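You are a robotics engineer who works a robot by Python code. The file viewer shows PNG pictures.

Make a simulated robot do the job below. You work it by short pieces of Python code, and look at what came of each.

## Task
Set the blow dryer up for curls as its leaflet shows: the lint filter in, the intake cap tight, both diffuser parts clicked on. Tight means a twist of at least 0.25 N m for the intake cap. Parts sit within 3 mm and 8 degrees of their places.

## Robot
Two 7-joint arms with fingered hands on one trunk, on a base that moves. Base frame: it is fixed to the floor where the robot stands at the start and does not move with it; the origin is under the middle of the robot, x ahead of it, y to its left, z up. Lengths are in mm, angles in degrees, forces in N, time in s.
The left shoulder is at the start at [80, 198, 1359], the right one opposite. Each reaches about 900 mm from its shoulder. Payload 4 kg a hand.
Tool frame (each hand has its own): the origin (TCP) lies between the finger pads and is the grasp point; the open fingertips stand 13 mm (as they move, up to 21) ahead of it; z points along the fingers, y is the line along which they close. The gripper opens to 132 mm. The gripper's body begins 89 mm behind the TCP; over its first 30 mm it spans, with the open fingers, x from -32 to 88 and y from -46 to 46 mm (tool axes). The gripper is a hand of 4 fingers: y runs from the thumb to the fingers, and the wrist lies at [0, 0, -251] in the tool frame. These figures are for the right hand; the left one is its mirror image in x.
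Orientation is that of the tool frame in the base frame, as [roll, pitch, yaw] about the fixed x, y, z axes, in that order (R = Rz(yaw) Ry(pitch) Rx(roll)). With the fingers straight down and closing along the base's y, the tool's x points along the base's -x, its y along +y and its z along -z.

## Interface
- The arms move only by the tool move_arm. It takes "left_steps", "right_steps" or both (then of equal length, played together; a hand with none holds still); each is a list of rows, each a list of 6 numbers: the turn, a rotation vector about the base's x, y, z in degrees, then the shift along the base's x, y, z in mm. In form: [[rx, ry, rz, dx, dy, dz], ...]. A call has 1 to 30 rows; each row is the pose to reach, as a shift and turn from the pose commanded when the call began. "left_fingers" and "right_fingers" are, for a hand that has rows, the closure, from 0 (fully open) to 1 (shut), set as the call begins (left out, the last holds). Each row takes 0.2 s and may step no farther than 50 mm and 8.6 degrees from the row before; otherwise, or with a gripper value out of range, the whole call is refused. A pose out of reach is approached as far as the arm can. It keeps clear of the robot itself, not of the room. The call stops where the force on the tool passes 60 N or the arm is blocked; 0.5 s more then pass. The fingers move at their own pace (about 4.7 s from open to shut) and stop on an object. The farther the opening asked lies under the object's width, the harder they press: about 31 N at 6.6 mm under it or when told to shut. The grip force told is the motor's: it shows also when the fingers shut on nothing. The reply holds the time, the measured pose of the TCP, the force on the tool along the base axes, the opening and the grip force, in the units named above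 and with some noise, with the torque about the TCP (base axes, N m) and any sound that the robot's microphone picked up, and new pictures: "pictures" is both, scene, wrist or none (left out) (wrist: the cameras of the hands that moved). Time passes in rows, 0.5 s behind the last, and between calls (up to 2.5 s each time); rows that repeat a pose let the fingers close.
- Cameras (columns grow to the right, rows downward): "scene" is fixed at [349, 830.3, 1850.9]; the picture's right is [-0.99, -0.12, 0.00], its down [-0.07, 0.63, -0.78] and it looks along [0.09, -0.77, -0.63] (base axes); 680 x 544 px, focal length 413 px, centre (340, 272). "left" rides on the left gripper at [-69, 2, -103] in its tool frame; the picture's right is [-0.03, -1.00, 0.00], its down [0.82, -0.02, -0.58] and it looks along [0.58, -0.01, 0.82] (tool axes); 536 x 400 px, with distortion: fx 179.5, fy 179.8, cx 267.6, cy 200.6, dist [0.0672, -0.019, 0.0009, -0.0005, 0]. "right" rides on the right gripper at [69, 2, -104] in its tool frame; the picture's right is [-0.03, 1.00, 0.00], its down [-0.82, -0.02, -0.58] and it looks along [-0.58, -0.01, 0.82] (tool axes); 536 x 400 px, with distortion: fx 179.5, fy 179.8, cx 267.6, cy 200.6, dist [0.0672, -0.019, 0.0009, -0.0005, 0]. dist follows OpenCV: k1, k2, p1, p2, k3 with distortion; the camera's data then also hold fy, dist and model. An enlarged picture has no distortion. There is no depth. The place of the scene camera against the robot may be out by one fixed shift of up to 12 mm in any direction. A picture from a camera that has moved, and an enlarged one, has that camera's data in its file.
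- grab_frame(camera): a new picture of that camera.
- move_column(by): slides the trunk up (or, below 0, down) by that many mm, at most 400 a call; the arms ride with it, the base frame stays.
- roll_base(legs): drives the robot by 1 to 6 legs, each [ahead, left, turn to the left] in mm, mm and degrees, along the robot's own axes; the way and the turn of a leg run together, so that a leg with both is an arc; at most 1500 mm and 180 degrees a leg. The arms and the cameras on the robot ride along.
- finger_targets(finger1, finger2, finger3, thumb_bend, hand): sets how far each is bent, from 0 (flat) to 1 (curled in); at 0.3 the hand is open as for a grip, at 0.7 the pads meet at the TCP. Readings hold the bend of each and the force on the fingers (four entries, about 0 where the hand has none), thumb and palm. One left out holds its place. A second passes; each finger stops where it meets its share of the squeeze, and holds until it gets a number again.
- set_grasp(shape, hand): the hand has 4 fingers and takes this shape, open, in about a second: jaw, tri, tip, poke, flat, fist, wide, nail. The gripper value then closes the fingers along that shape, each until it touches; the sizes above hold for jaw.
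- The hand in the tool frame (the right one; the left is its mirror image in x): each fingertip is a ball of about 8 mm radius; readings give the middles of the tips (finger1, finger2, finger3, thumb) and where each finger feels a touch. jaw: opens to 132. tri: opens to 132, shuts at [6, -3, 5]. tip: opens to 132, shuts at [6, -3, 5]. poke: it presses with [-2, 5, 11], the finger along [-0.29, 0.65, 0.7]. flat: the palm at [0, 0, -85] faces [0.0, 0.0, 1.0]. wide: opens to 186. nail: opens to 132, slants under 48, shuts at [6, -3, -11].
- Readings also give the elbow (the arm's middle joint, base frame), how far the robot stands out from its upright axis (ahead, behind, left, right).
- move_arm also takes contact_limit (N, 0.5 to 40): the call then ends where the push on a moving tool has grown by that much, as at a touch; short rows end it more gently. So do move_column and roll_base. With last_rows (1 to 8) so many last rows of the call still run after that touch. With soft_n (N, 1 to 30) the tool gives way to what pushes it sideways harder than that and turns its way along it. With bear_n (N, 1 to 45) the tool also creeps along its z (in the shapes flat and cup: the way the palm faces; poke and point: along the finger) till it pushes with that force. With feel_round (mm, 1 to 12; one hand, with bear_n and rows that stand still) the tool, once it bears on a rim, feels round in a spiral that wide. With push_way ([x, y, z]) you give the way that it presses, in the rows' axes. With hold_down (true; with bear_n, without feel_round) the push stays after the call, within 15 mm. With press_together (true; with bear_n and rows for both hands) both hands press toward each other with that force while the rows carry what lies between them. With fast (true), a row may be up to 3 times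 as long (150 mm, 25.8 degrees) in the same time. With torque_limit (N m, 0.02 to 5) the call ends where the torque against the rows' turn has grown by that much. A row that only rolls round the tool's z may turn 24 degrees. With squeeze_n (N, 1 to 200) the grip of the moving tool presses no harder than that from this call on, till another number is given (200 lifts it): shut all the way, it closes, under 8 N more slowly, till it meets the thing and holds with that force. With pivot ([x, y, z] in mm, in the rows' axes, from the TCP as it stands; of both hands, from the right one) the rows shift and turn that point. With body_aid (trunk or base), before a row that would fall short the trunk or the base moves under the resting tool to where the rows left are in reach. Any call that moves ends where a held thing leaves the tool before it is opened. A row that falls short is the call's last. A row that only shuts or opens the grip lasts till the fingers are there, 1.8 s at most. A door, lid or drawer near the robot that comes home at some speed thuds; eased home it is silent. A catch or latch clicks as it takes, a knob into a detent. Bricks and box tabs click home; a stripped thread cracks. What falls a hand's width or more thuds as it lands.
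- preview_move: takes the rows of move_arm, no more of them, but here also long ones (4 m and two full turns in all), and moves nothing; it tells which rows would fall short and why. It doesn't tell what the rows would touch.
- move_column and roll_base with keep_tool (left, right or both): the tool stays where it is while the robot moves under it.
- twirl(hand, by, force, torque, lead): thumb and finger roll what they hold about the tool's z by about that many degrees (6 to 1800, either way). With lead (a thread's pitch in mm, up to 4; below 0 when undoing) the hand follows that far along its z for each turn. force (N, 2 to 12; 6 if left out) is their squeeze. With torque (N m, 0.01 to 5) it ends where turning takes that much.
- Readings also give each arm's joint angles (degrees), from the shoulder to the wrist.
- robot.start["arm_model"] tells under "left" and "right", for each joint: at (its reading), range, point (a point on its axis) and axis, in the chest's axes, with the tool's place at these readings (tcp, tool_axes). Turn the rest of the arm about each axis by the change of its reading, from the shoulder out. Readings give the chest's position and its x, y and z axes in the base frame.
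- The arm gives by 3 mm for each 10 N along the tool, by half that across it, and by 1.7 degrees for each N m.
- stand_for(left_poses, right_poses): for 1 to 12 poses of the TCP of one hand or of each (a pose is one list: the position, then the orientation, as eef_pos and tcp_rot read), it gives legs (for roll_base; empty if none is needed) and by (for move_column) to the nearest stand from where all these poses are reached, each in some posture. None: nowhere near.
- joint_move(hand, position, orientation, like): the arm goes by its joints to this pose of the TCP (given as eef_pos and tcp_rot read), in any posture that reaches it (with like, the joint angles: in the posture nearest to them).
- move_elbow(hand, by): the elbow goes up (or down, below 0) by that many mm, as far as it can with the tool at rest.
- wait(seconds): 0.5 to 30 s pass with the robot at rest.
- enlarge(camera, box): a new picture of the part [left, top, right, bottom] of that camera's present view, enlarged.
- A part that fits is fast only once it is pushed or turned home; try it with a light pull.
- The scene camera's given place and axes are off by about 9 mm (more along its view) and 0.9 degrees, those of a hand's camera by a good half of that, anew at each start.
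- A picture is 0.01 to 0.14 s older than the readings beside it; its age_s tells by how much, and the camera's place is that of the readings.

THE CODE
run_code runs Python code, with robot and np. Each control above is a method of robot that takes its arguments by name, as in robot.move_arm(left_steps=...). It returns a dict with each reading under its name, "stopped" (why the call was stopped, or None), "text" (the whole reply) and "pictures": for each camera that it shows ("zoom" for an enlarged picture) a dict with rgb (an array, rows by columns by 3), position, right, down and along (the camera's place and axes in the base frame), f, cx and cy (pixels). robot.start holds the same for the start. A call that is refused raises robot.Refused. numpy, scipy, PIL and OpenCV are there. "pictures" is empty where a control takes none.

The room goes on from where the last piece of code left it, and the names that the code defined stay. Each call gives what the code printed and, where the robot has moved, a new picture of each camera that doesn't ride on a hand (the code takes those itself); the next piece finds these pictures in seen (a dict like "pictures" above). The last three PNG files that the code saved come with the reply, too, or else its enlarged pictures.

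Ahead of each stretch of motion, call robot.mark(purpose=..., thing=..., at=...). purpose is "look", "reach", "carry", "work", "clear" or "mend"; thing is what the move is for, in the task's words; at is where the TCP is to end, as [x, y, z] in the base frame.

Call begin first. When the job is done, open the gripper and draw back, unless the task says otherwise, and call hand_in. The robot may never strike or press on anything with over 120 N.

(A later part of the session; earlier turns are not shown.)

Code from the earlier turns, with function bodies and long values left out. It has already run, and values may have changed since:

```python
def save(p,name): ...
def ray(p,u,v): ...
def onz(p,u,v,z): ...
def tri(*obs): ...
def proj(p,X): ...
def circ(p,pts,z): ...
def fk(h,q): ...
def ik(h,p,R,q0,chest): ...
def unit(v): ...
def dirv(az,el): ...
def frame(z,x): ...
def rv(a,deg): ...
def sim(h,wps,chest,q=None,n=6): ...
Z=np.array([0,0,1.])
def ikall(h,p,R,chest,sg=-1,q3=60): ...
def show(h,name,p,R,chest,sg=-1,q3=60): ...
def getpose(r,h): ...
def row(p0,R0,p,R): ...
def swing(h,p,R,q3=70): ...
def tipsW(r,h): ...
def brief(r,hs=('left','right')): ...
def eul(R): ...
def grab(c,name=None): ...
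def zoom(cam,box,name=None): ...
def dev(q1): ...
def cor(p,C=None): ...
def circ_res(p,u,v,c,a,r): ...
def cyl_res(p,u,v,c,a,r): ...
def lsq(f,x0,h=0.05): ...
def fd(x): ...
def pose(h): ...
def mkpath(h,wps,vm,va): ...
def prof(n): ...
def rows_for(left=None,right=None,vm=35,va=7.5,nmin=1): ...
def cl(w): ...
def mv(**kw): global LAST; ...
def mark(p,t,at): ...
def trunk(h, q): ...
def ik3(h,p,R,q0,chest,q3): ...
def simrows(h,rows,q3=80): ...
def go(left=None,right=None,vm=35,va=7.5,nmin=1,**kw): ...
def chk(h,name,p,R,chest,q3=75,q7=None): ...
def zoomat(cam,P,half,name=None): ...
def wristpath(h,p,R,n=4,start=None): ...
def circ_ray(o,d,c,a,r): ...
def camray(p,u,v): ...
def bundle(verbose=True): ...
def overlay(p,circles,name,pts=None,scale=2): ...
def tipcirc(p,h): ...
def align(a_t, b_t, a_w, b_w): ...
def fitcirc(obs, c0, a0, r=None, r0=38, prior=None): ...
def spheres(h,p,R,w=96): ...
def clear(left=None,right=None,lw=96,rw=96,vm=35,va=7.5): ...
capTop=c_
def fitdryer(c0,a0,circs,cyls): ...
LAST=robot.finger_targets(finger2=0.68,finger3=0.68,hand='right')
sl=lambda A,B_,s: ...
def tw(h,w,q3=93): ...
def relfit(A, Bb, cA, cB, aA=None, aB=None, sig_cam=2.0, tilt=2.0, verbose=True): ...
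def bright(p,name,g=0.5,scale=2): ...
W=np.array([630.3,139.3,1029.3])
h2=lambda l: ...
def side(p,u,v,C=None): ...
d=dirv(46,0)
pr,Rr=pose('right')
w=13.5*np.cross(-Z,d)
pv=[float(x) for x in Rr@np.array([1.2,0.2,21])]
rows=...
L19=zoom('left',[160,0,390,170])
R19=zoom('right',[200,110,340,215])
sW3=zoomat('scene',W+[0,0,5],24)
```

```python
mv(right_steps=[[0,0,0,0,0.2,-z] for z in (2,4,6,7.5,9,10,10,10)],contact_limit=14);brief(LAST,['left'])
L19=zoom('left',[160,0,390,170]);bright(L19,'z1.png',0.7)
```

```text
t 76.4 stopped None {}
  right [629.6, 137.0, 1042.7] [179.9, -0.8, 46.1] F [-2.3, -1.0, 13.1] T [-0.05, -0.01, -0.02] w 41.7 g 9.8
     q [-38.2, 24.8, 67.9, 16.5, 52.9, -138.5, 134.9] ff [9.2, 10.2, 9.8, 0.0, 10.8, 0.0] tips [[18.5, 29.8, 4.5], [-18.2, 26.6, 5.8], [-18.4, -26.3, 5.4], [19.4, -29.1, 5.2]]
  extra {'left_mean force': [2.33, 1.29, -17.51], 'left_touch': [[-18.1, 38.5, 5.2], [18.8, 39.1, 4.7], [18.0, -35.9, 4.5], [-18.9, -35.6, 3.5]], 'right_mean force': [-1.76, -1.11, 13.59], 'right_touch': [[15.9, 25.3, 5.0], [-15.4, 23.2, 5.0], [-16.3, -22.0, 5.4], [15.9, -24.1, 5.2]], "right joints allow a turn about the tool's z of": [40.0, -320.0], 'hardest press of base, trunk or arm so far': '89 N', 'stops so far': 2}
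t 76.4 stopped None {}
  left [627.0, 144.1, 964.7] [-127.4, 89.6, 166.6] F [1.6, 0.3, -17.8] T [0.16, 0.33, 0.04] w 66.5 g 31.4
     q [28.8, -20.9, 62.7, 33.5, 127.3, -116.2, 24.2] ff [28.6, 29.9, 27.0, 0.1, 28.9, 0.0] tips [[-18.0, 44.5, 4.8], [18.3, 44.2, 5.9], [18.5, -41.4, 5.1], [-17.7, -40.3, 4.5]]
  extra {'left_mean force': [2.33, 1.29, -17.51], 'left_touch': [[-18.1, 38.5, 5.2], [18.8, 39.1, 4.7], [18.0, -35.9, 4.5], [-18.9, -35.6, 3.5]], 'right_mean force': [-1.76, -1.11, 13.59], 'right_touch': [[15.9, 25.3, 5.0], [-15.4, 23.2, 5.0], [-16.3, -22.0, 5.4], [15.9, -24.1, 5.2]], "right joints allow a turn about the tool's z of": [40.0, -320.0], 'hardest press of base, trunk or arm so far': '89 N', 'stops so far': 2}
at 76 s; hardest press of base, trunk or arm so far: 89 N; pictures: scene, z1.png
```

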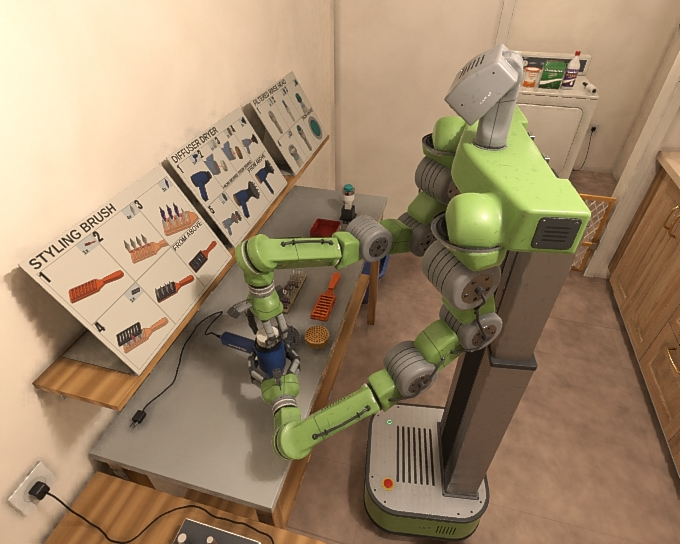

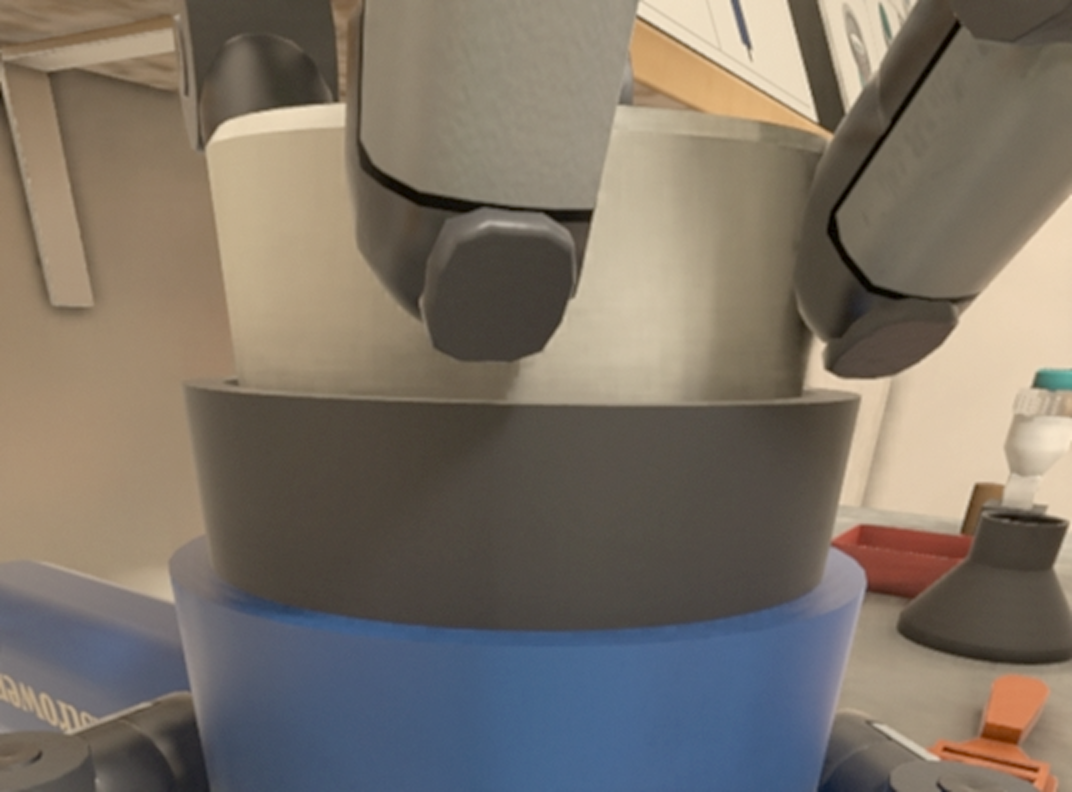

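```python
R19=zoom('right',[200,110,340,215]);bright(R19,'z3.png')
mv(right_steps=[[0,0,t,-0.7,-0.4,-z] for t,z in ((2,0),(5,0.5),(8,1),(10,1.5),(10,1.5),(10,1.5))],squeeze_n=20);brief(LAST,['left'])
L19=zoom('left',[160,0,390,170]);bright(L19,'z1.png',0.7);R19=zoom('right',[200,110,340,215]);bright(R19,'z2.png')
```

```text
t 77.7 stopped None {}
  right [629.9, 137.0, 1040.3] [-179.8, -0.5, 55.5] F [-1.5, -0.8, 11.5] T [-0.06, 0.14, -0.09] w 41.3 g 20.2
     q [-38.1, 25.0, 66.7, 17.7, 53.9, -139.5, 126.2] ff [22.1, 20.0, 24.5, 0.0, 21.9, 0.1] tips [[18.5, 29.8, 4.5], [-18.1, 26.0, 3.4], [-17.7, -24.7, 3.9], [20.3, -28.2, 3.9]]
  extra {'left_mean force': [1.65, 0.71, -15.15], 'left_touch': [[-17.6, 38.0, 5.2], [17.9, 39.0, 4.9], [18.3, -36.3, 3.9], [-17.5, -36.2, 4.1]], 'right_mean force': [-1.45, -0.59, 10.41], 'right_touch': [[15.3, 26.0, 5.9], [-15.1, 22.1, 4.6], [-15.9, -22.0, 6.7], [18.0, -23.7, 3.8]], "right joints allow a turn about the tool's z of": [50.0, -310.0], 'hardest press of base, trunk or arm so far': '89 N', 'stops so far': 2}
t 77.7 stopped None {}
  left [625.7, 144.1, 966.1] [88.3, 89.8, 22.3] F [1.8, 1.1, -14.6] T [0.13, 0.15, 0.14] w 66.5 g 31.1
     q [28.8, -21.0, 62.7, 33.8, 127.5, -116.0, 23.8] ff [28.3, 30.3, 27.3, 0.0, 29.4, 0.1] tips [[-18.0, 44.5, 4.8], [18.3, 44.2, 5.9], [18.5, -41.4, 5.1], [-17.7, -40.3, 4.5]]
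  extra {'left_mean force': [1.65, 0.71, -15.15], 'left_touch': [[-17.6, 38.0, 5.2], [17.9, 39.0, 4.9], [18.3, -36.3, 3.9], [-17.5, -36.2, 4.1]], 'right_mean force': [-1.45, -0.59, 10.41], 'right_touch': [[15.3, 26.0, 5.9], [-15.1, 22.1, 4.6], [-15.9, -22.0, 6.7], [18.0, -23.7, 3.8]], "right joints allow a turn about the tool's z of": [50.0, -310.0], 'hardest press of base, trunk or arm so far': '89 N', 'stops so far': 2}
at 78 s; hardest press of base, trunk or arm so far: 89 N; pictures: scene, z3.png, z1.png, z2.png
```

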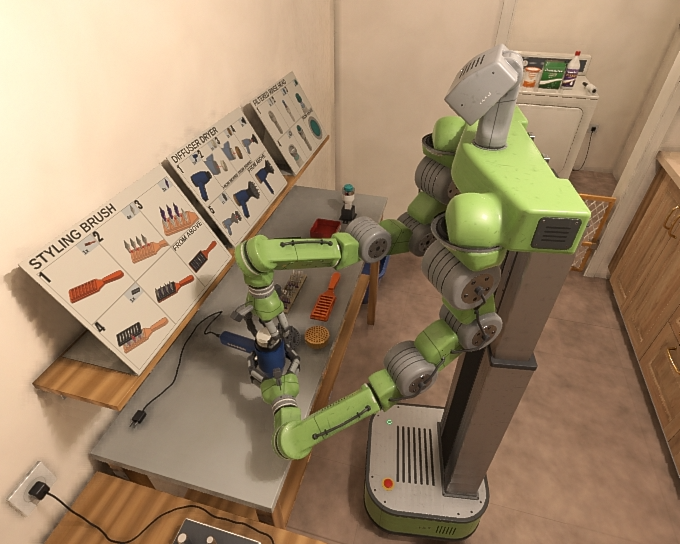

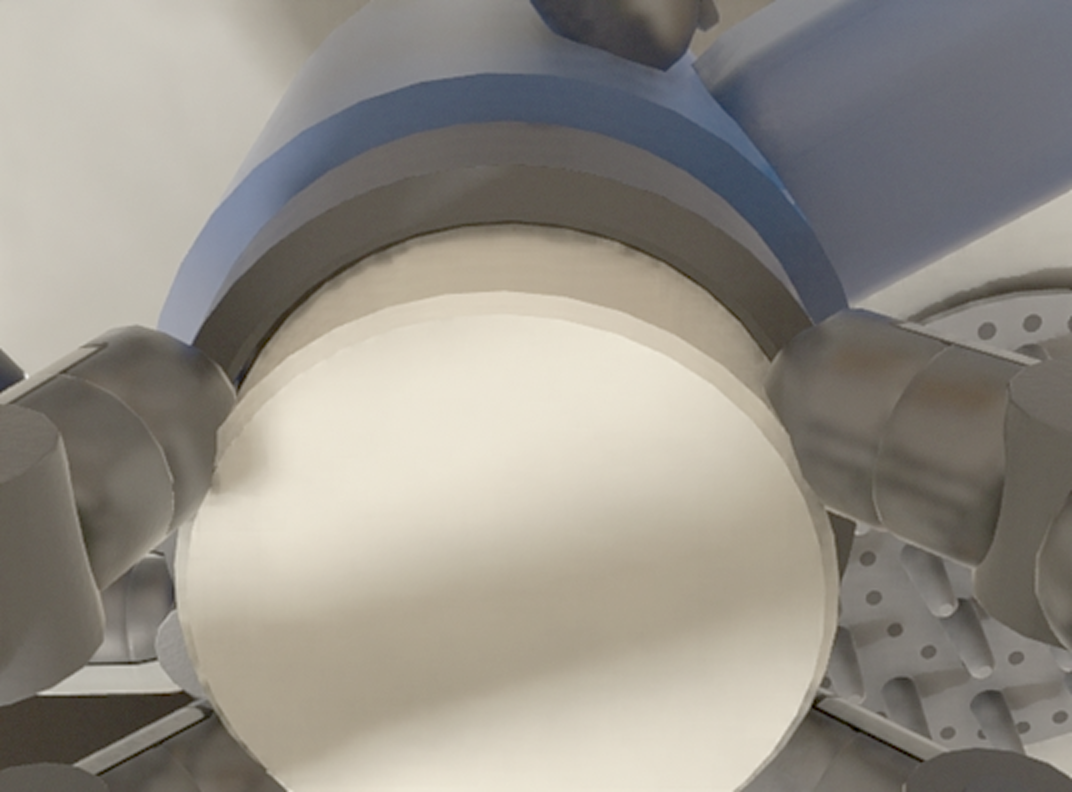

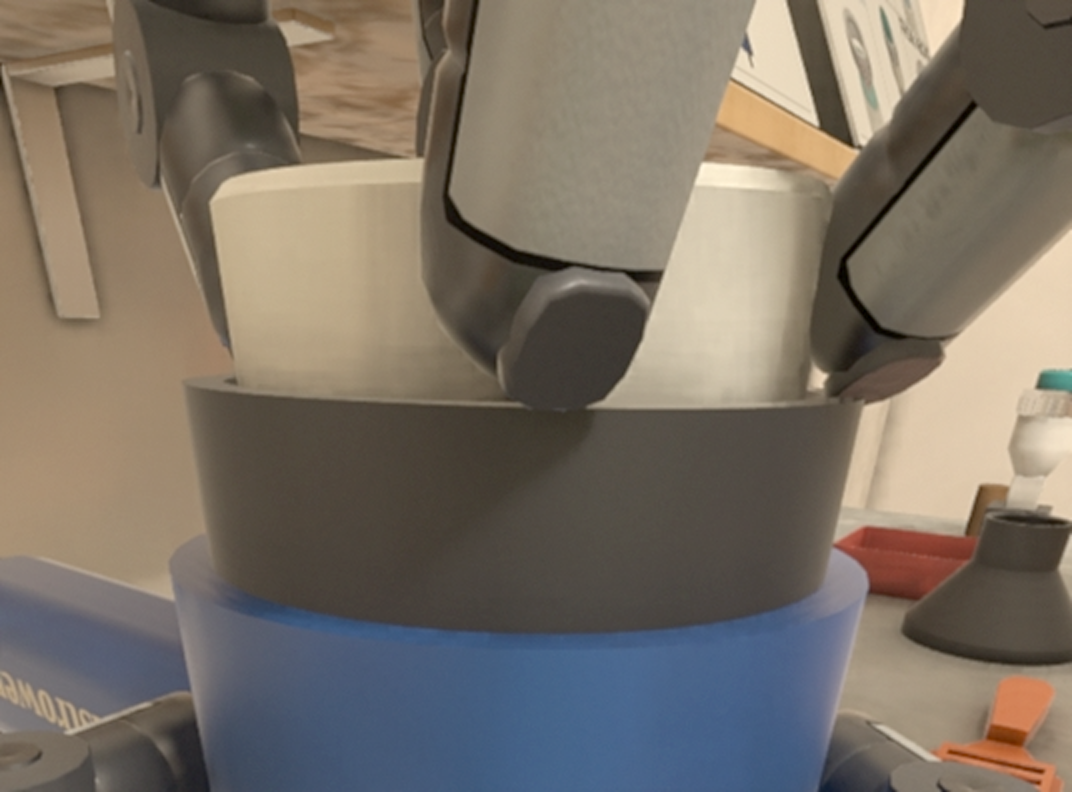

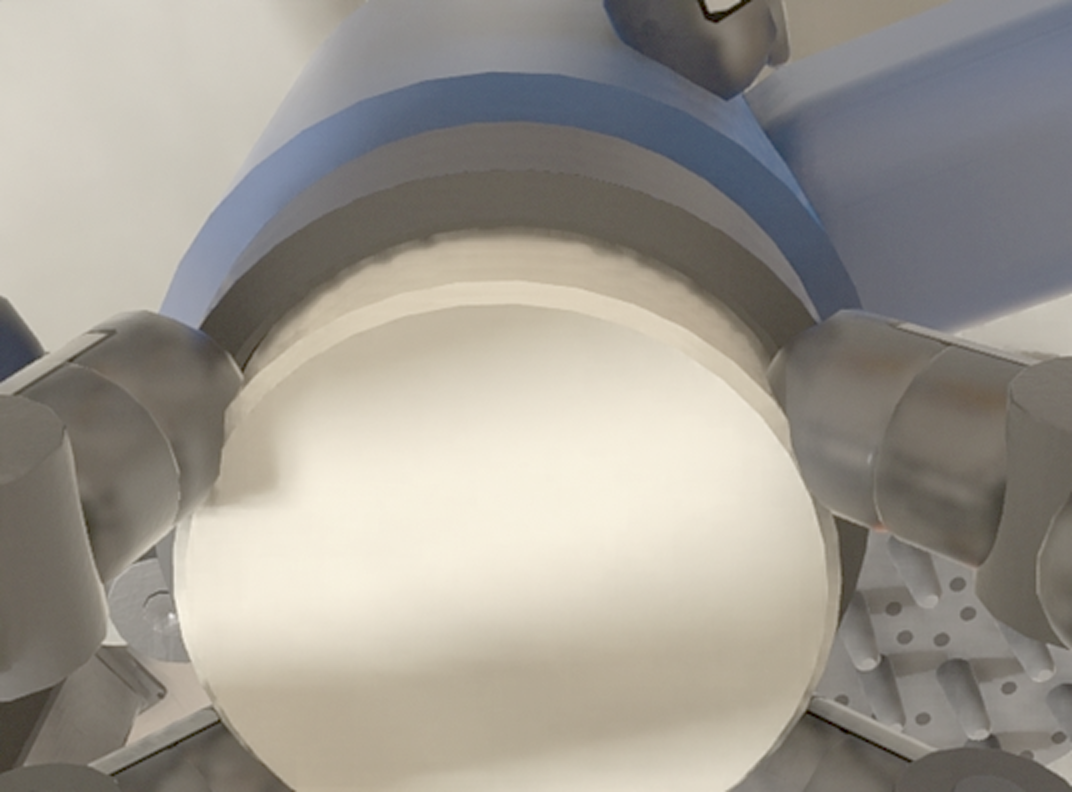

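```python
mark('clear','lint filter',pose('right')[0]+[0,0,4])
mv(right_steps=[[0,0,0,0,0,2],[0,0,0,0,0,4],[0,0,0,0,0,6],[0,0,0,0,0,8]],right_fingers=cl(56))
L19=zoom('left',[160,0,390,170]);bright(L19,'z1.png',0.7)
```

```text
t 79.0 stopped None {}
  right [629.1, 137.0, 1042.6] [-179.9, -0.6, 55.9] F [0.5, -0.4, 0.1] T [0.01, 0.01, 0.04] w 57.0 g 0.1
     q [-38.1, 25.3, 67.0, 17.1, 54.1, -139.9, 126.2] ff [0.0, 0.0, 0.0, 0.0, 0.1, 0.0] tips [[18.4, 36.3, 6.0], [-17.8, 38.0, 4.9], [-17.6, -37.2, 4.7], [18.9, -36.4, 5.5]]
  extra {'left_touch': [[-18.7, 38.9, 5.6], [18.0, 39.1, 4.9], [18.5, -35.6, 4.2], [-17.7, -35.9, 3.6]], "right joints allow a turn about the tool's z of": [50.0, -310.0], 'hardest press of base, trunk or arm so far': '89 N', 'stops so far': 2}
at 79 s; hardest press of base, trunk or arm so far: 89 N; pictures: scene, z1.png
```

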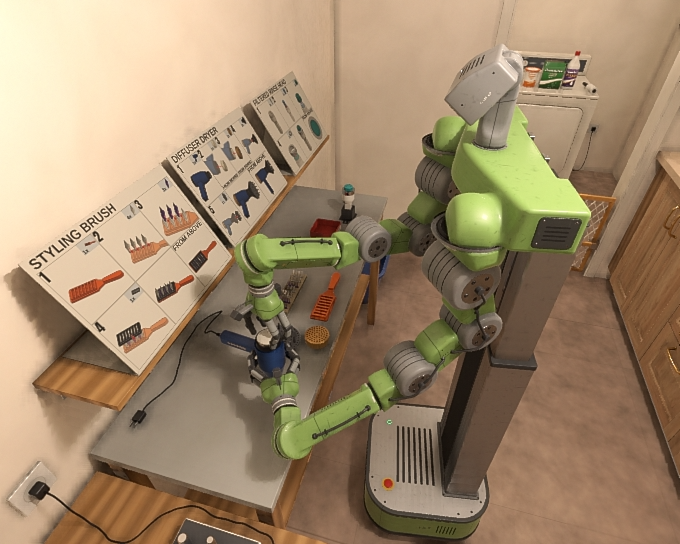

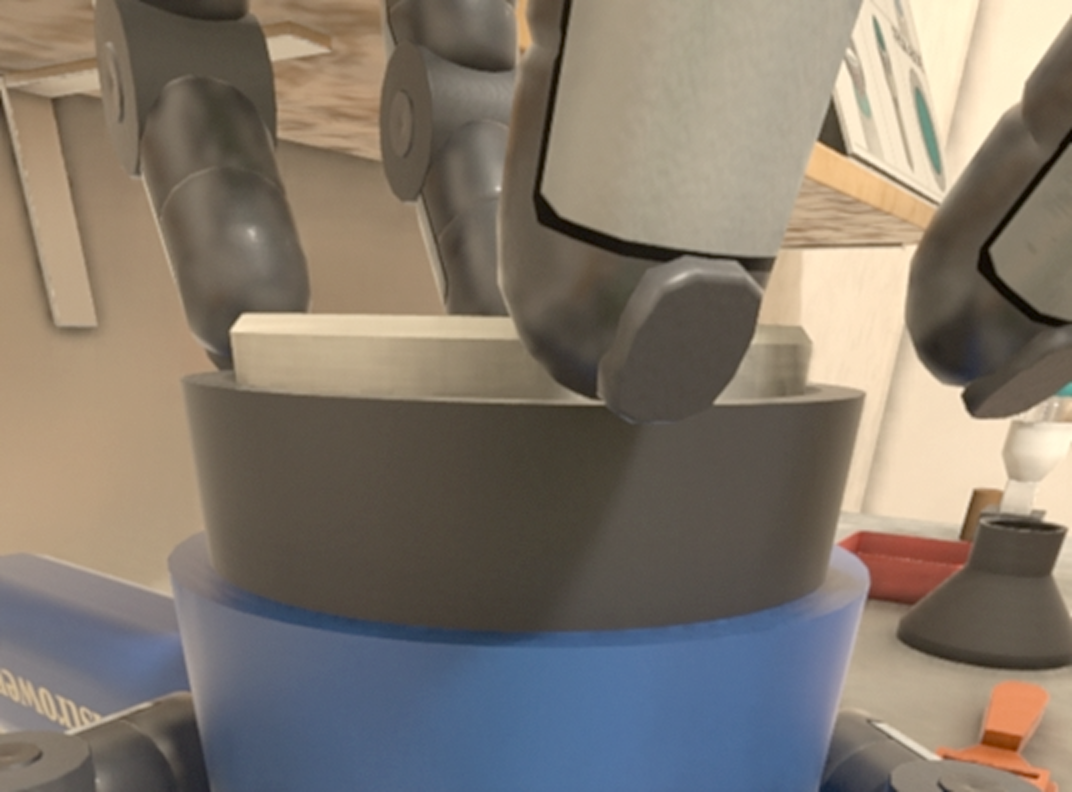

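```python
pr,Rr=pose('right');Rc=frame(-Z,dirv(200,0));capP=np.array([535.5,-24.3,867.5])
WR=[(pr+[0,-4,22],rv(Z,10)@Rr),([560,20,1045],frame(-Z,dirv(125,0))),(capP+[0,0,70],frame(-Z,dirv(190,0))),(capP+[0,0,30],Rc)]
o=clear(None,WR,lw=76,rw=82);assert o[:,0].min()>15
mark('reach','intake cap',capP)
go(right=WR,rw=82)
R20=zoom('right',[150,90,390,270],'z1.png');sW4=zoomat('scene',W+[0,0,5],24,'z2.png')
```

```text
hands [36. 44. 54. 53. 53. 65. 66. 62. 62. 61. 62. 64. 68. 71. 71. 72. 75. 77. 79. 81.]
shelf [101.  99. 100. 106. 113. 122. 132. 142. 149. 153. 157. 160. 163. 165. 167. 169. 170. 170. 170. 170.]
table [49. 49. 49. 49. 49. 49. 49. 49. 49. 49. 49. 49. 49. 49. 49. 49. 49. 49. 44. 32.]
right_steps (77.5, array([ -27.,  -35.,   93.,   40.,   42., -121.,  -41.]), np.float64(0.0))
right_steps trunk 77.5 [ -27.  -35.   93.   40.   42. -121.  -41.] 0.0
rows 20
t 84.2 stopped None {}
  right [535.0, -25.7, 896.3] [-179.9, 0.2, -160.0] F [-0.1, -0.2, -0.4] T [-0.01, 0.02, 0.0] w 81.1 g 0.1
     q [-27.5, -20.8, 60.7, 71.0, 56.6, -143.7, -25.8] ff [0.1, 0.0, 0.1, 0.0, 0.0, 0.0] tips [[17.7, 49.0, 5.6], [-18.7, 48.5, 5.1], [-17.4, -49.1, 5.7], [17.4, -47.5, 6.1]]
  extra {'left_touch': [[-18.3, 39.2, 4.9], [17.8, 38.6, 5.2], [17.7, -36.1, 4.4], [-18.8, -36.0, 4.3]], "right joints allow a turn about the tool's z of": [210.0, -160.0], 'hardest press of base, trunk or arm so far': '89 N', 'stops so far': 2}
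at 84 s; hardest press of base, trunk or arm so far: 89 N; pictures: scene, z1.png, z2.png
```

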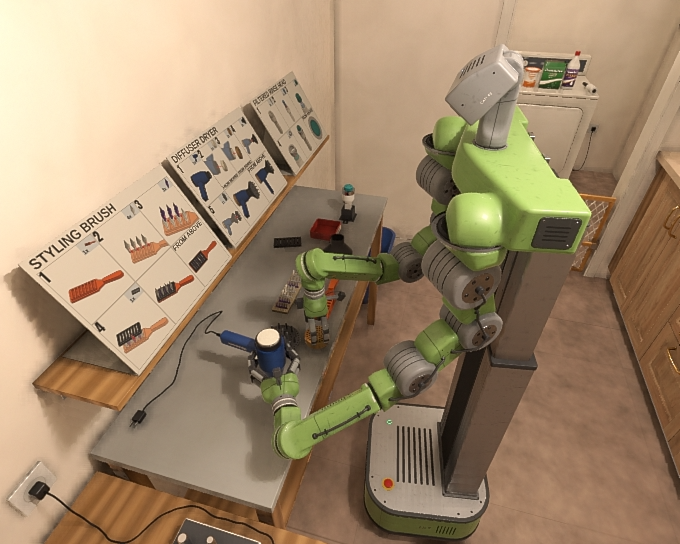

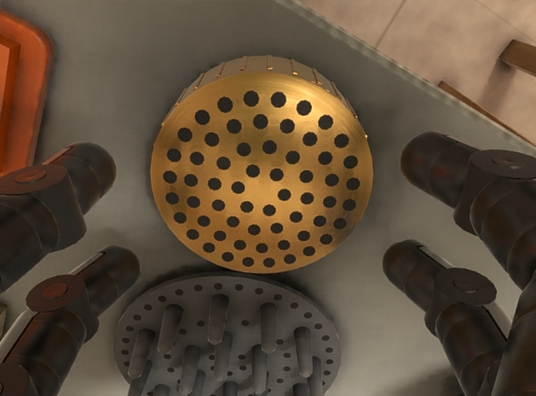

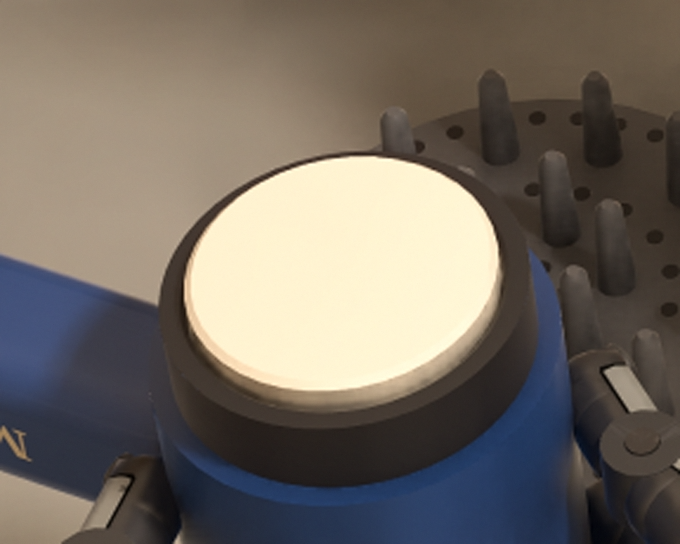

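```python
pr,Rr=pose('right')
c_,a_,e=fitcirc([(R20,[(150,170),(180,100),(260,69),(340,98),(373,172),(340,244),(263,273),(183,244)],0,38)],[535,-25,872],-Z,prior=0.5);print(c_,capTop,e)
cc=(c_+capTop)/2;T=np.array([cc[0],cc[1],869.0]);assert np.linalg.norm(T[:2]-pr[:2])<4
go(right=[(T,Rc)],vm=14,hold=1)
mv(right_steps=[[0]*6]*2,right_fingers=1.0,squeeze_n=22)
R21=zoom('right',[150,90,390,270],'z1.png')
```

```text
[532.  -24.3 874.6] [533.6 -25.4 872. ] [-0.3  0.1  0.   0.2 -0.2 -0.   0.1  0.2  0.1 -0. ]
right_steps trunk 77.7 [ -27.  -35.   93.   35.   37. -113.  -45.] 0.0
rows 3
t 84.9 stopped None {}
  right [533.3, -23.5, 869.0] [-179.9, -0.7, -160.0] F [0.1, 0.2, -0.3] T [0.03, 0.02, 0.03] w 81.1 g 0.0
     q [-27.8, -19.1, 55.3, 71.3, 52.7, -138.2, -29.6] ff [0.1, 0.0, 0.1, 0.0, 0.1, 0.1] tips [[17.7, 49.0, 5.6], [-18.7, 48.5, 5.1], [-17.4, -49.1, 5.7], [17.4, -47.5, 6.1]]
  extra {'left_touch': [[-18.3, 40.0, 4.7], [17.8, 39.2, 4.7], [17.8, -35.4, 3.9], [-17.7, -35.6, 3.9]], "right joints allow a turn about the tool's z of": [210.0, -160.0], 'hardest press of base, trunk or arm so far': '89 N', 'stops so far': 2}
t 86.5 stopped None {}
  right [532.9, -23.6, 869.3] [-179.9, -0.7, -160.0] F [-0.6, -0.4, -0.2] T [-0.01, 0.02, 0.0] w 60.4 g 21.7
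     q [-27.8, -19.2, 55.3, 71.4, 52.7, -138.2, -29.6] ff [20.0, 19.8, 19.0, 0.0, 19.3, 0.0] tips [[18.2, 38.8, 5.2], [-18.6, 37.6, 4.8], [-18.7, -39.1, 4.9], [18.5, -37.8, 4.8]]
  extra {'left_mean force': [-0.11, 0.27, -4.37], 'left_touch': [[-17.0, 39.2, 5.7], [17.8, 38.9, 4.2], [17.4, -35.0, 3.9], [-18.5, -36.0, 3.6]], 'right_mean force': [-0.17, 0.19, -0.08], 'right_touch': [[16.0, 34.0, 5.5], [-17.3, 34.1, 5.2], [-15.4, -35.6, 5.3], [17.3, -33.3, 4.4]], "right joints allow a turn about the tool's z of": [210.0, -160.0], 'hardest press of base, trunk or arm so far': '89 N', 'stops so far': 2}
at 87 s; hardest press of base, trunk or arm so far: 89 N; pictures: scene, z1.png
```

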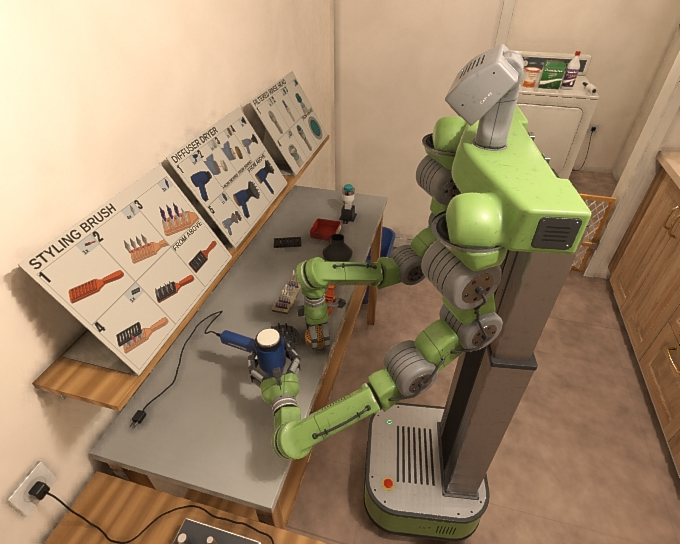

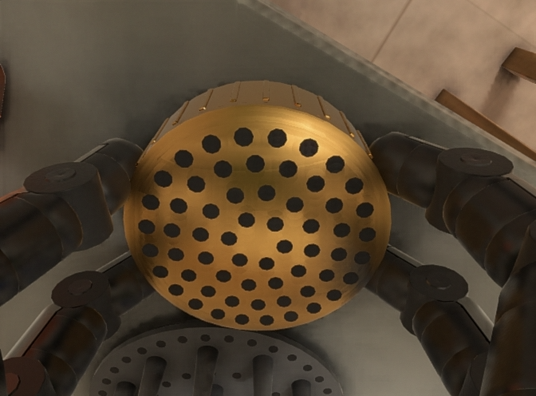

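```python
pr,Rr=pose('right');cA=Rr.T@(-Z);cRim=np.array([0,0,18.5])
Rs=align(cA,[1,0,0],-Z,dirv(342,0));Ts=np.array([629.6,138.3,1029.3+10])-Rs@cRim
WR=[(pr+[0,0,40],rv(Z,5)@Rr),([545,5,1040],rv(Z,65)@Rr),([605,100,1092],rv(Z,115)@Rr),(Ts+[0,0,20],Rs),(Ts,Rs)]
o=clear(None,WR,lw=76,rw=62);assert o[:,0].min()>15
mark('carry','intake cap',Ts-[0,0,12])
go(right=WR,hold=2)
L20=zoom('left',[150,0,400,185]);bright(L20,'z1.png',0.7);R22=zoom('right',[180,90,360,225]);bright(R22,'z2.png',0.7);sW5=zoomat('scene',W+[0,0,5],28,'z3.png')
```

```text
hands [ 90.  89.  93.  97. 100. 104. 106. 103.  95.  89.  82.  78.  79.  84.  90.  78.  66.  55.  49.  45.]
shelf [170. 170. 170. 170. 170. 169. 168. 167. 166. 163. 157. 149. 140. 129. 114. 101.  89.  81.  79.  79.]
table [18. 43. 48. 48. 48. 48. 48. 48. 48. 48. 48. 48. 48. 48. 48. 48. 48. 48. 48. 48.]
right_steps (78.1, array([ -38.,   29.,   74.,    2.,   48., -132., -165.]), np.float64(0.1))
right_steps trunk 78.1 [ -38.   29.   74.    2.   48. -132. -165.] 0.1
Traceback (most recent call last):
  File "code92", line 7, in <module>
    go(right=WR,hold=2)
    ~~^^^^^^^^^^^^^^^^^
  File "code31", line 19, in go
    return _go(left,right,vm=vm,va=va,nmin=nmin,**kw)
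  File "code28", line 34, in go
    if 'every row is in reach' not in t: raise RuntimeError(t)
                                         ^^^^^^^^^^^^^^^^^^^^^
RuntimeError: right hand would fall short: row 9, 10, 11, 12 (row 9: joint 3, 6 at its end (1 is at the shoulder); short by 11.0 mm and 6.0 degrees; another posture of the arm reaches the last pose; with body_aid the robot looks for a place from which the rows are in reach)
right fingertips at the last pose, as now bent (base frame): [[635.0, 96.0, 1054.0], [601.0, 108.0, 1054.0], [624.0, 182.0, 1053.0], [659.0, 169.0, 1053.0]]
at 87 s; hardest press of base, trunk or arm so far: 89 N; pictures: scene
```

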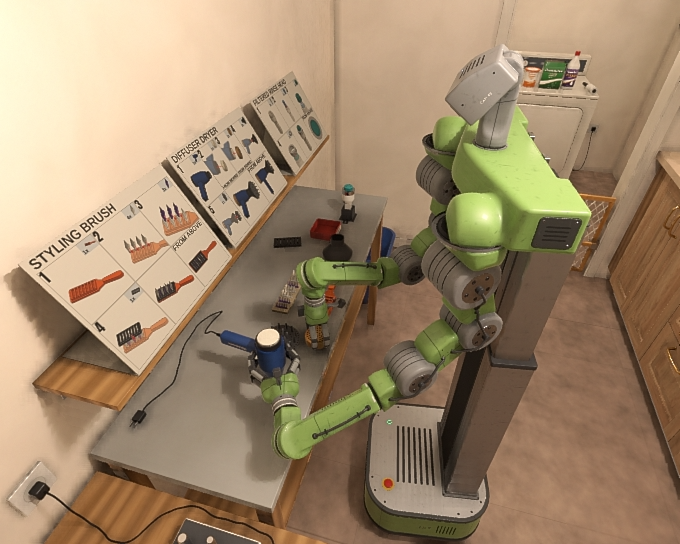

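```python
WR=[(pr+[2,0,55],rv(Z,10)@Rr),([605,5,1000],rv(Z,60)@Rr),([625,65,1080],rv(Z,105)@Rr),(Ts+[0,0,16],Rs),(Ts,Rs)]
o=clear(None,WR,lw=76,rw=62);assert o[:,0].min()>15
mark('carry','intake cap',Ts-[0,0,12])
go(right=WR,hold=2)
L20=zoom('left',[150,0,400,185]);bright(L20,'z1.png',0.7);R22=zoom('right',[180,90,360,225]);bright(R22,'z2.png',0.7);sW5=zoomat('scene',W+[0,0,5],28,'z3.png')
```

```text
hands [90. 89. 92. 90. 87. 81. 77. 75. 74. 76. 80. 86. 91. 90. 83. 78. 68. 54. 49. 45.]
shelf [170. 169. 166. 158. 146. 132. 119. 109. 104. 101.  99.  97.  97.  94.  89.  85.  82.  80.  79.  79.]
table [19. 46. 48. 48. 48. 48. 48. 48. 48. 48. 48. 48. 48. 48. 48. 48. 48. 48. 48. 48.]
right_steps (76.2, array([ -38.,   29.,   74.,    2.,   48., -132., -165.]), np.float64(0.1))
right_steps trunk 76.2 [ -38.   29.   74.    2.   48. -132. -165.] 0.1
rows 22
t 92.1 stopped None {}
  right [629.2, 138.6, 1059.5] [179.6, -0.1, -18.0] F [-0.2, 0.0, -0.6] T [-0.02, 0.03, -0.02] w 60.4 g 21.6
     q [-38.4, 29.9, 49.1, 39.0, 73.8, -163.8, -139.7] ff [19.9, 20.2, 19.2, 0.1, 19.2, 0.0] tips [[18.2, 38.8, 5.2], [-18.6, 37.6, 4.8], [-18.1, -37.5, 5.0], [18.5, -37.8, 4.8]]
  extra {'left_mean force': [0.17, -0.07, -4.13], 'left_touch': [[-18.1, 39.2, 4.9], [17.7, 38.9, 4.5], [17.9, -36.0, 4.7], [-17.8, -36.7, 3.2]], 'right_mean force': [-0.17, 0.01, -0.19], 'right_touch': [[17.1, 34.5, 4.9], [-17.6, 34.4, 5.2], [-16.6, -34.2, 5.1], [17.3, -34.1, 4.7]], "right joints allow a turn about the tool's z of": [330.0, -30.0], 'hardest press of base, trunk or arm so far': '89 N', 'stops so far': 2}
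at 92 s; hardest press of base, trunk or arm so far: 89 N; pictures: scene, z1.png, z2.png, z3.png
```

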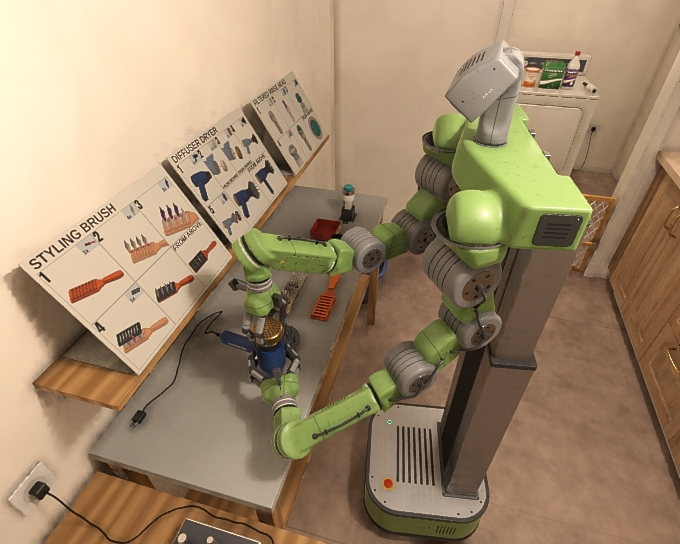

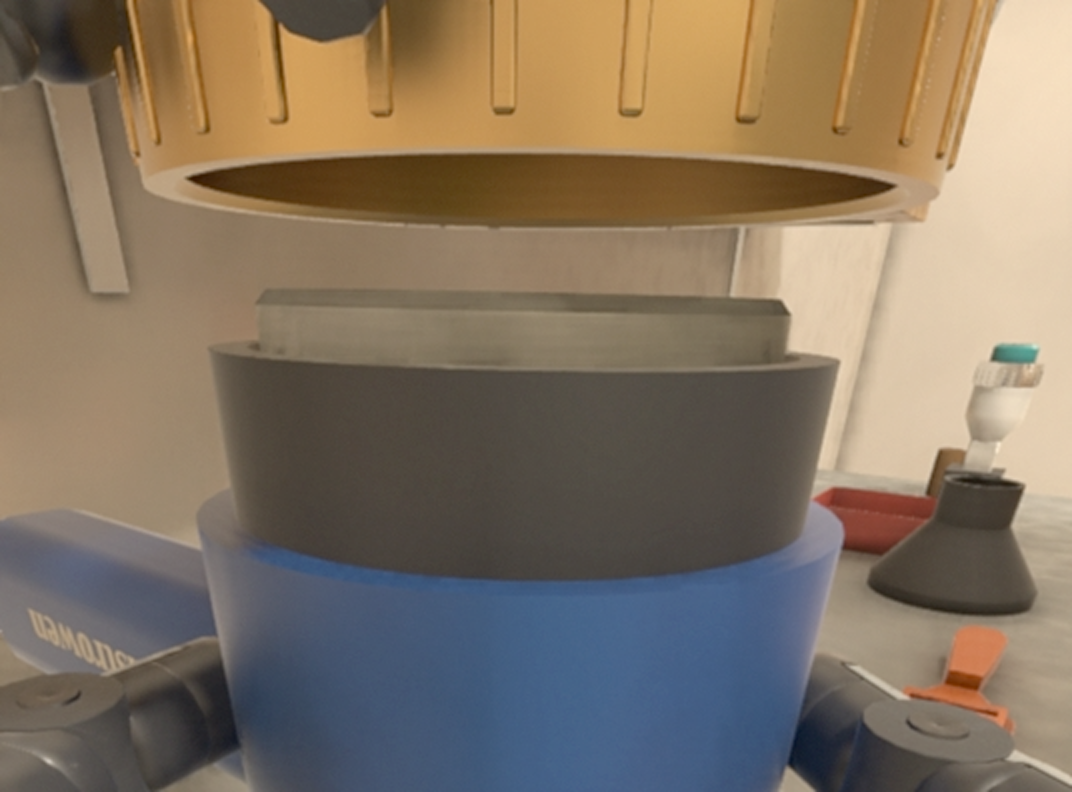

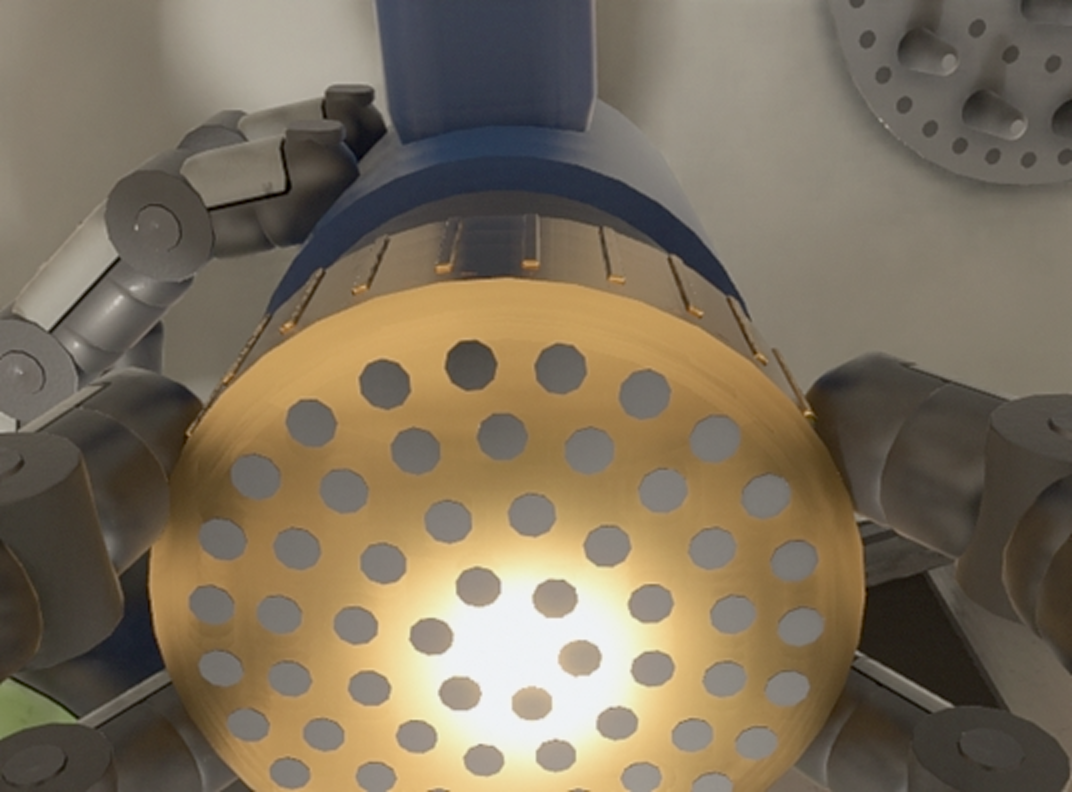

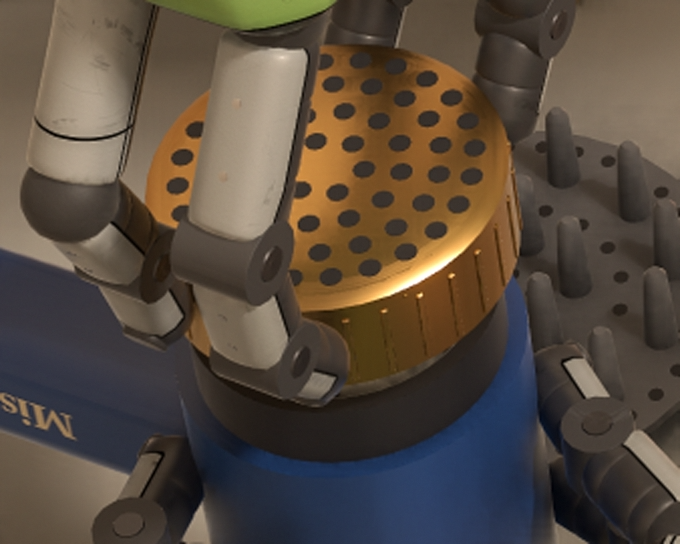

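```python
from scipy.optimize import minimize_scalar
_t=np.linspace(0,2*np.pi,721)
def circ_ray(o,d,c,a,r):
    # signed distance, seen along the ray, from the ray to the circle
    e1=unit(np.cross(a,[.3,.5,.81]));e2=np.cross(a,e1);u=unit(np.cross(d,[.31,.17,.9]));v=np.cross(d,u)
    P=c-o+r*(np.outer(np.cos(_t),e1)+np.outer(np.sin(_t),e2));Q=np.c_[P@u,P@v]
    D=Q[1:]-Q[:-1];s=np.clip(-(Q[:-1]*D).sum(1)/((D*D).sum(1)+1e-12),0,1);m=np.sqrt(((Q[:-1]+D*s[:,None])**2).sum(1).min())
    X=o+d*((c-o)@a)/(d@a);return m if np.linalg.norm(X-c)>r else -m
neck=[(L20,h2([(210,350),(237,500),(838,362),(809,510)]),None,34),(L20,h2([(205,560),(243,770),(838,575),(785,780)]),None,38),
 (L20,h2([(300,361),(520,371),(750,371)]),0,34),(L20,h2([(300,558),(520,581),(740,565)]),15.3,34),
 (R22,h2([(285,275),(350,205),(430,167),(510,156),(590,167),(670,207),(735,283)]),15.3,38),
 (sW5,[(200,395),(240,443),(320,463),(410,445),(480,395),(508,335)],15.3,34)]
cap=[(L20,h2([(143,178),(941,182)]),None,38),(L20,h2([(200,163),(350,150),(540,147),(750,153),(890,168),(200,203),(350,221),(540,227),(750,224)]),0,37.6),
 (L20,h2([(186,180),(897,186),(540,153)]),0.3,34.6),
 (R22,h2([(149,590),(190,440),(300,335),(510,277),(700,325),(820,435),(864,590),(820,730),(200,735)]),-22,37.8),
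 (sW5,[(146,195),(175,120),(370,45),(460,70),(511,150),(470,243),(400,293),(330,309)],-22,37.8),(sW5,[(360,385),(420,364),(475,325),(510,275)],-0.3,38)]
nC,nA,kC,kA=relfit(neck,cap,W,W+[0,0,12],tilt=1.5)
```

```text
A [ 629.7  139.6 1027.1] [-1.9  1.6] B [ 628.4  139.5 1041.7] [-0.8 -0.4] B-A [-1.2 -0.2 14.6] 
cams ['left', 'right', 'scene'] [-0.3 -0.8  1.8  0.7  2.2  0.3 -0.3 -0.8 -2.9] 
res [-0.3 -0.6 -0.1 -0.  -0.   0.2  0.4 -0.3 -0.  -0.4 -0.4  0.1  0.2  0.3 -0.1 -0.  -0.2 -0.2  0.   0.2 -0.1 -0.   0.5  0.2 -0.1 -0.3 -0.4  0.2 -0.2 -0.1 -0.2
 -0.2 -0.1  0.1  0.1  0.1 -0.1  0.   0.3  0.3  0.1  0.1 -0.1 -0.2  0.2  0.3  0.2 -0.1 -0.2  0.3 -0.2  0.4  0.1  0.7  0.5 -0.3  0.1 -0.5  1.1  0.7  0.3 -0. ]
at 92 s; hardest press of base, trunk or arm so far: 89 N; pictures: none, as the robot has not moved
```

```python
w=0.6*dirv(-66,0)
rows=[list(w)+[1.6,-0.4,-z] for z in (4,8,11,13,15,17,19,21,23,25,27,29)]
mv(right_steps=rows,contact_limit=4,squeeze_n=8);brief(LAST,['left'])
L21=zoom('left',[150,0,400,185]);bright(L21,'z1.png',0.7);R23=zoom('right',[180,90,360,225]);bright(R23,'z2.png',0.7);sW6=zoomat('scene',W+[0,0,5],28,'z3.png')
```

```text
t 95.1 stopped stopped in row 12 (right hand): the force on the tool changed by as much as was asked; the commanded pose now lies on the row's line, as far along as the tool got {}
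  right [630.6, 138.6, 1033.0] [-179.7, -0.5, -18.1] F [1.2, 0.6, 0.9] T [-0.03, -0.01, -0.02] w 62.3 g 7.8
     q [-38.4, 27.6, 46.5, 41.9, 65.4, -154.6, -148.0] ff [8.1, 7.0, 8.0, 0.0, 7.2, 0.0] tips [[18.2, 38.8, 5.2], [-18.7, 38.9, 4.9], [-17.4, -38.3, 5.0], [18.2, -39.0, 4.7]]
  extra {'left_touch': [[-17.5, 39.3, 4.9], [18.5, 38.5, 4.9], [17.9, -35.6, 4.3], [-17.9, -35.2, 4.3]], 'right_touch': [[15.9, 34.6, 5.2], [-17.3, 34.3, 5.4], [-15.7, -34.3, 5.2], [15.8, -33.4, 5.2]], "right joints allow a turn about the tool's z of": [340.0, -30.0], 'hardest press of base, trunk or arm so far': '89 N', 'stops so far': 2, 'stopped in row 12 (right hand)': "the force on the tool changed by as much as was asked; the commanded pose now lies on the row's line, as far along as the tool got"}
t 95.1 stopped stopped in row 12 (right hand): the force on the tool changed by as much as was asked; the commanded pose now lies on the row's line, as far along as the tool got {}
  left [624.4, 143.5, 967.2] [28.9, 89.9, -37.1] F [-1.4, -0.6, -6.0] T [0.08, 0.04, 0.01] w 66.6 g 31.6
     q [28.8, -18.9, 57.4, 37.2, 127.7, -116.4, 24.3] ff [28.0, 29.4, 27.9, 0.0, 30.2, 0.0] tips [[-18.0, 44.5, 4.8], [18.3, 44.2, 5.9], [18.5, -41.4, 5.1], [-18.8, -40.6, 6.0]]
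  extra {'left_touch': [[-17.5, 39.3, 4.9], [18.5, 38.5, 4.9], [17.9, -35.6, 4.3], [-17.9, -35.2, 4.3]], 'right_touch': [[15.9, 34.6, 5.2], [-17.3, 34.3, 5.4], [-15.7, -34.3, 5.2], [15.8, -33.4, 5.2]], "right joints allow a turn about the tool's z of": [340.0, -30.0], 'hardest press of base, trunk or arm so far': '89 N', 'stops so far': 2, 'stopped in row 12 (right hand)': "the force on the tool changed by as much as was asked; the commanded pose now lies on the row's line, as far along as the tool got"}
at 95 s; hardest press of base, trunk or arm so far: 89 N; pictures: scene, z1.png, z2.png, z3.png
```

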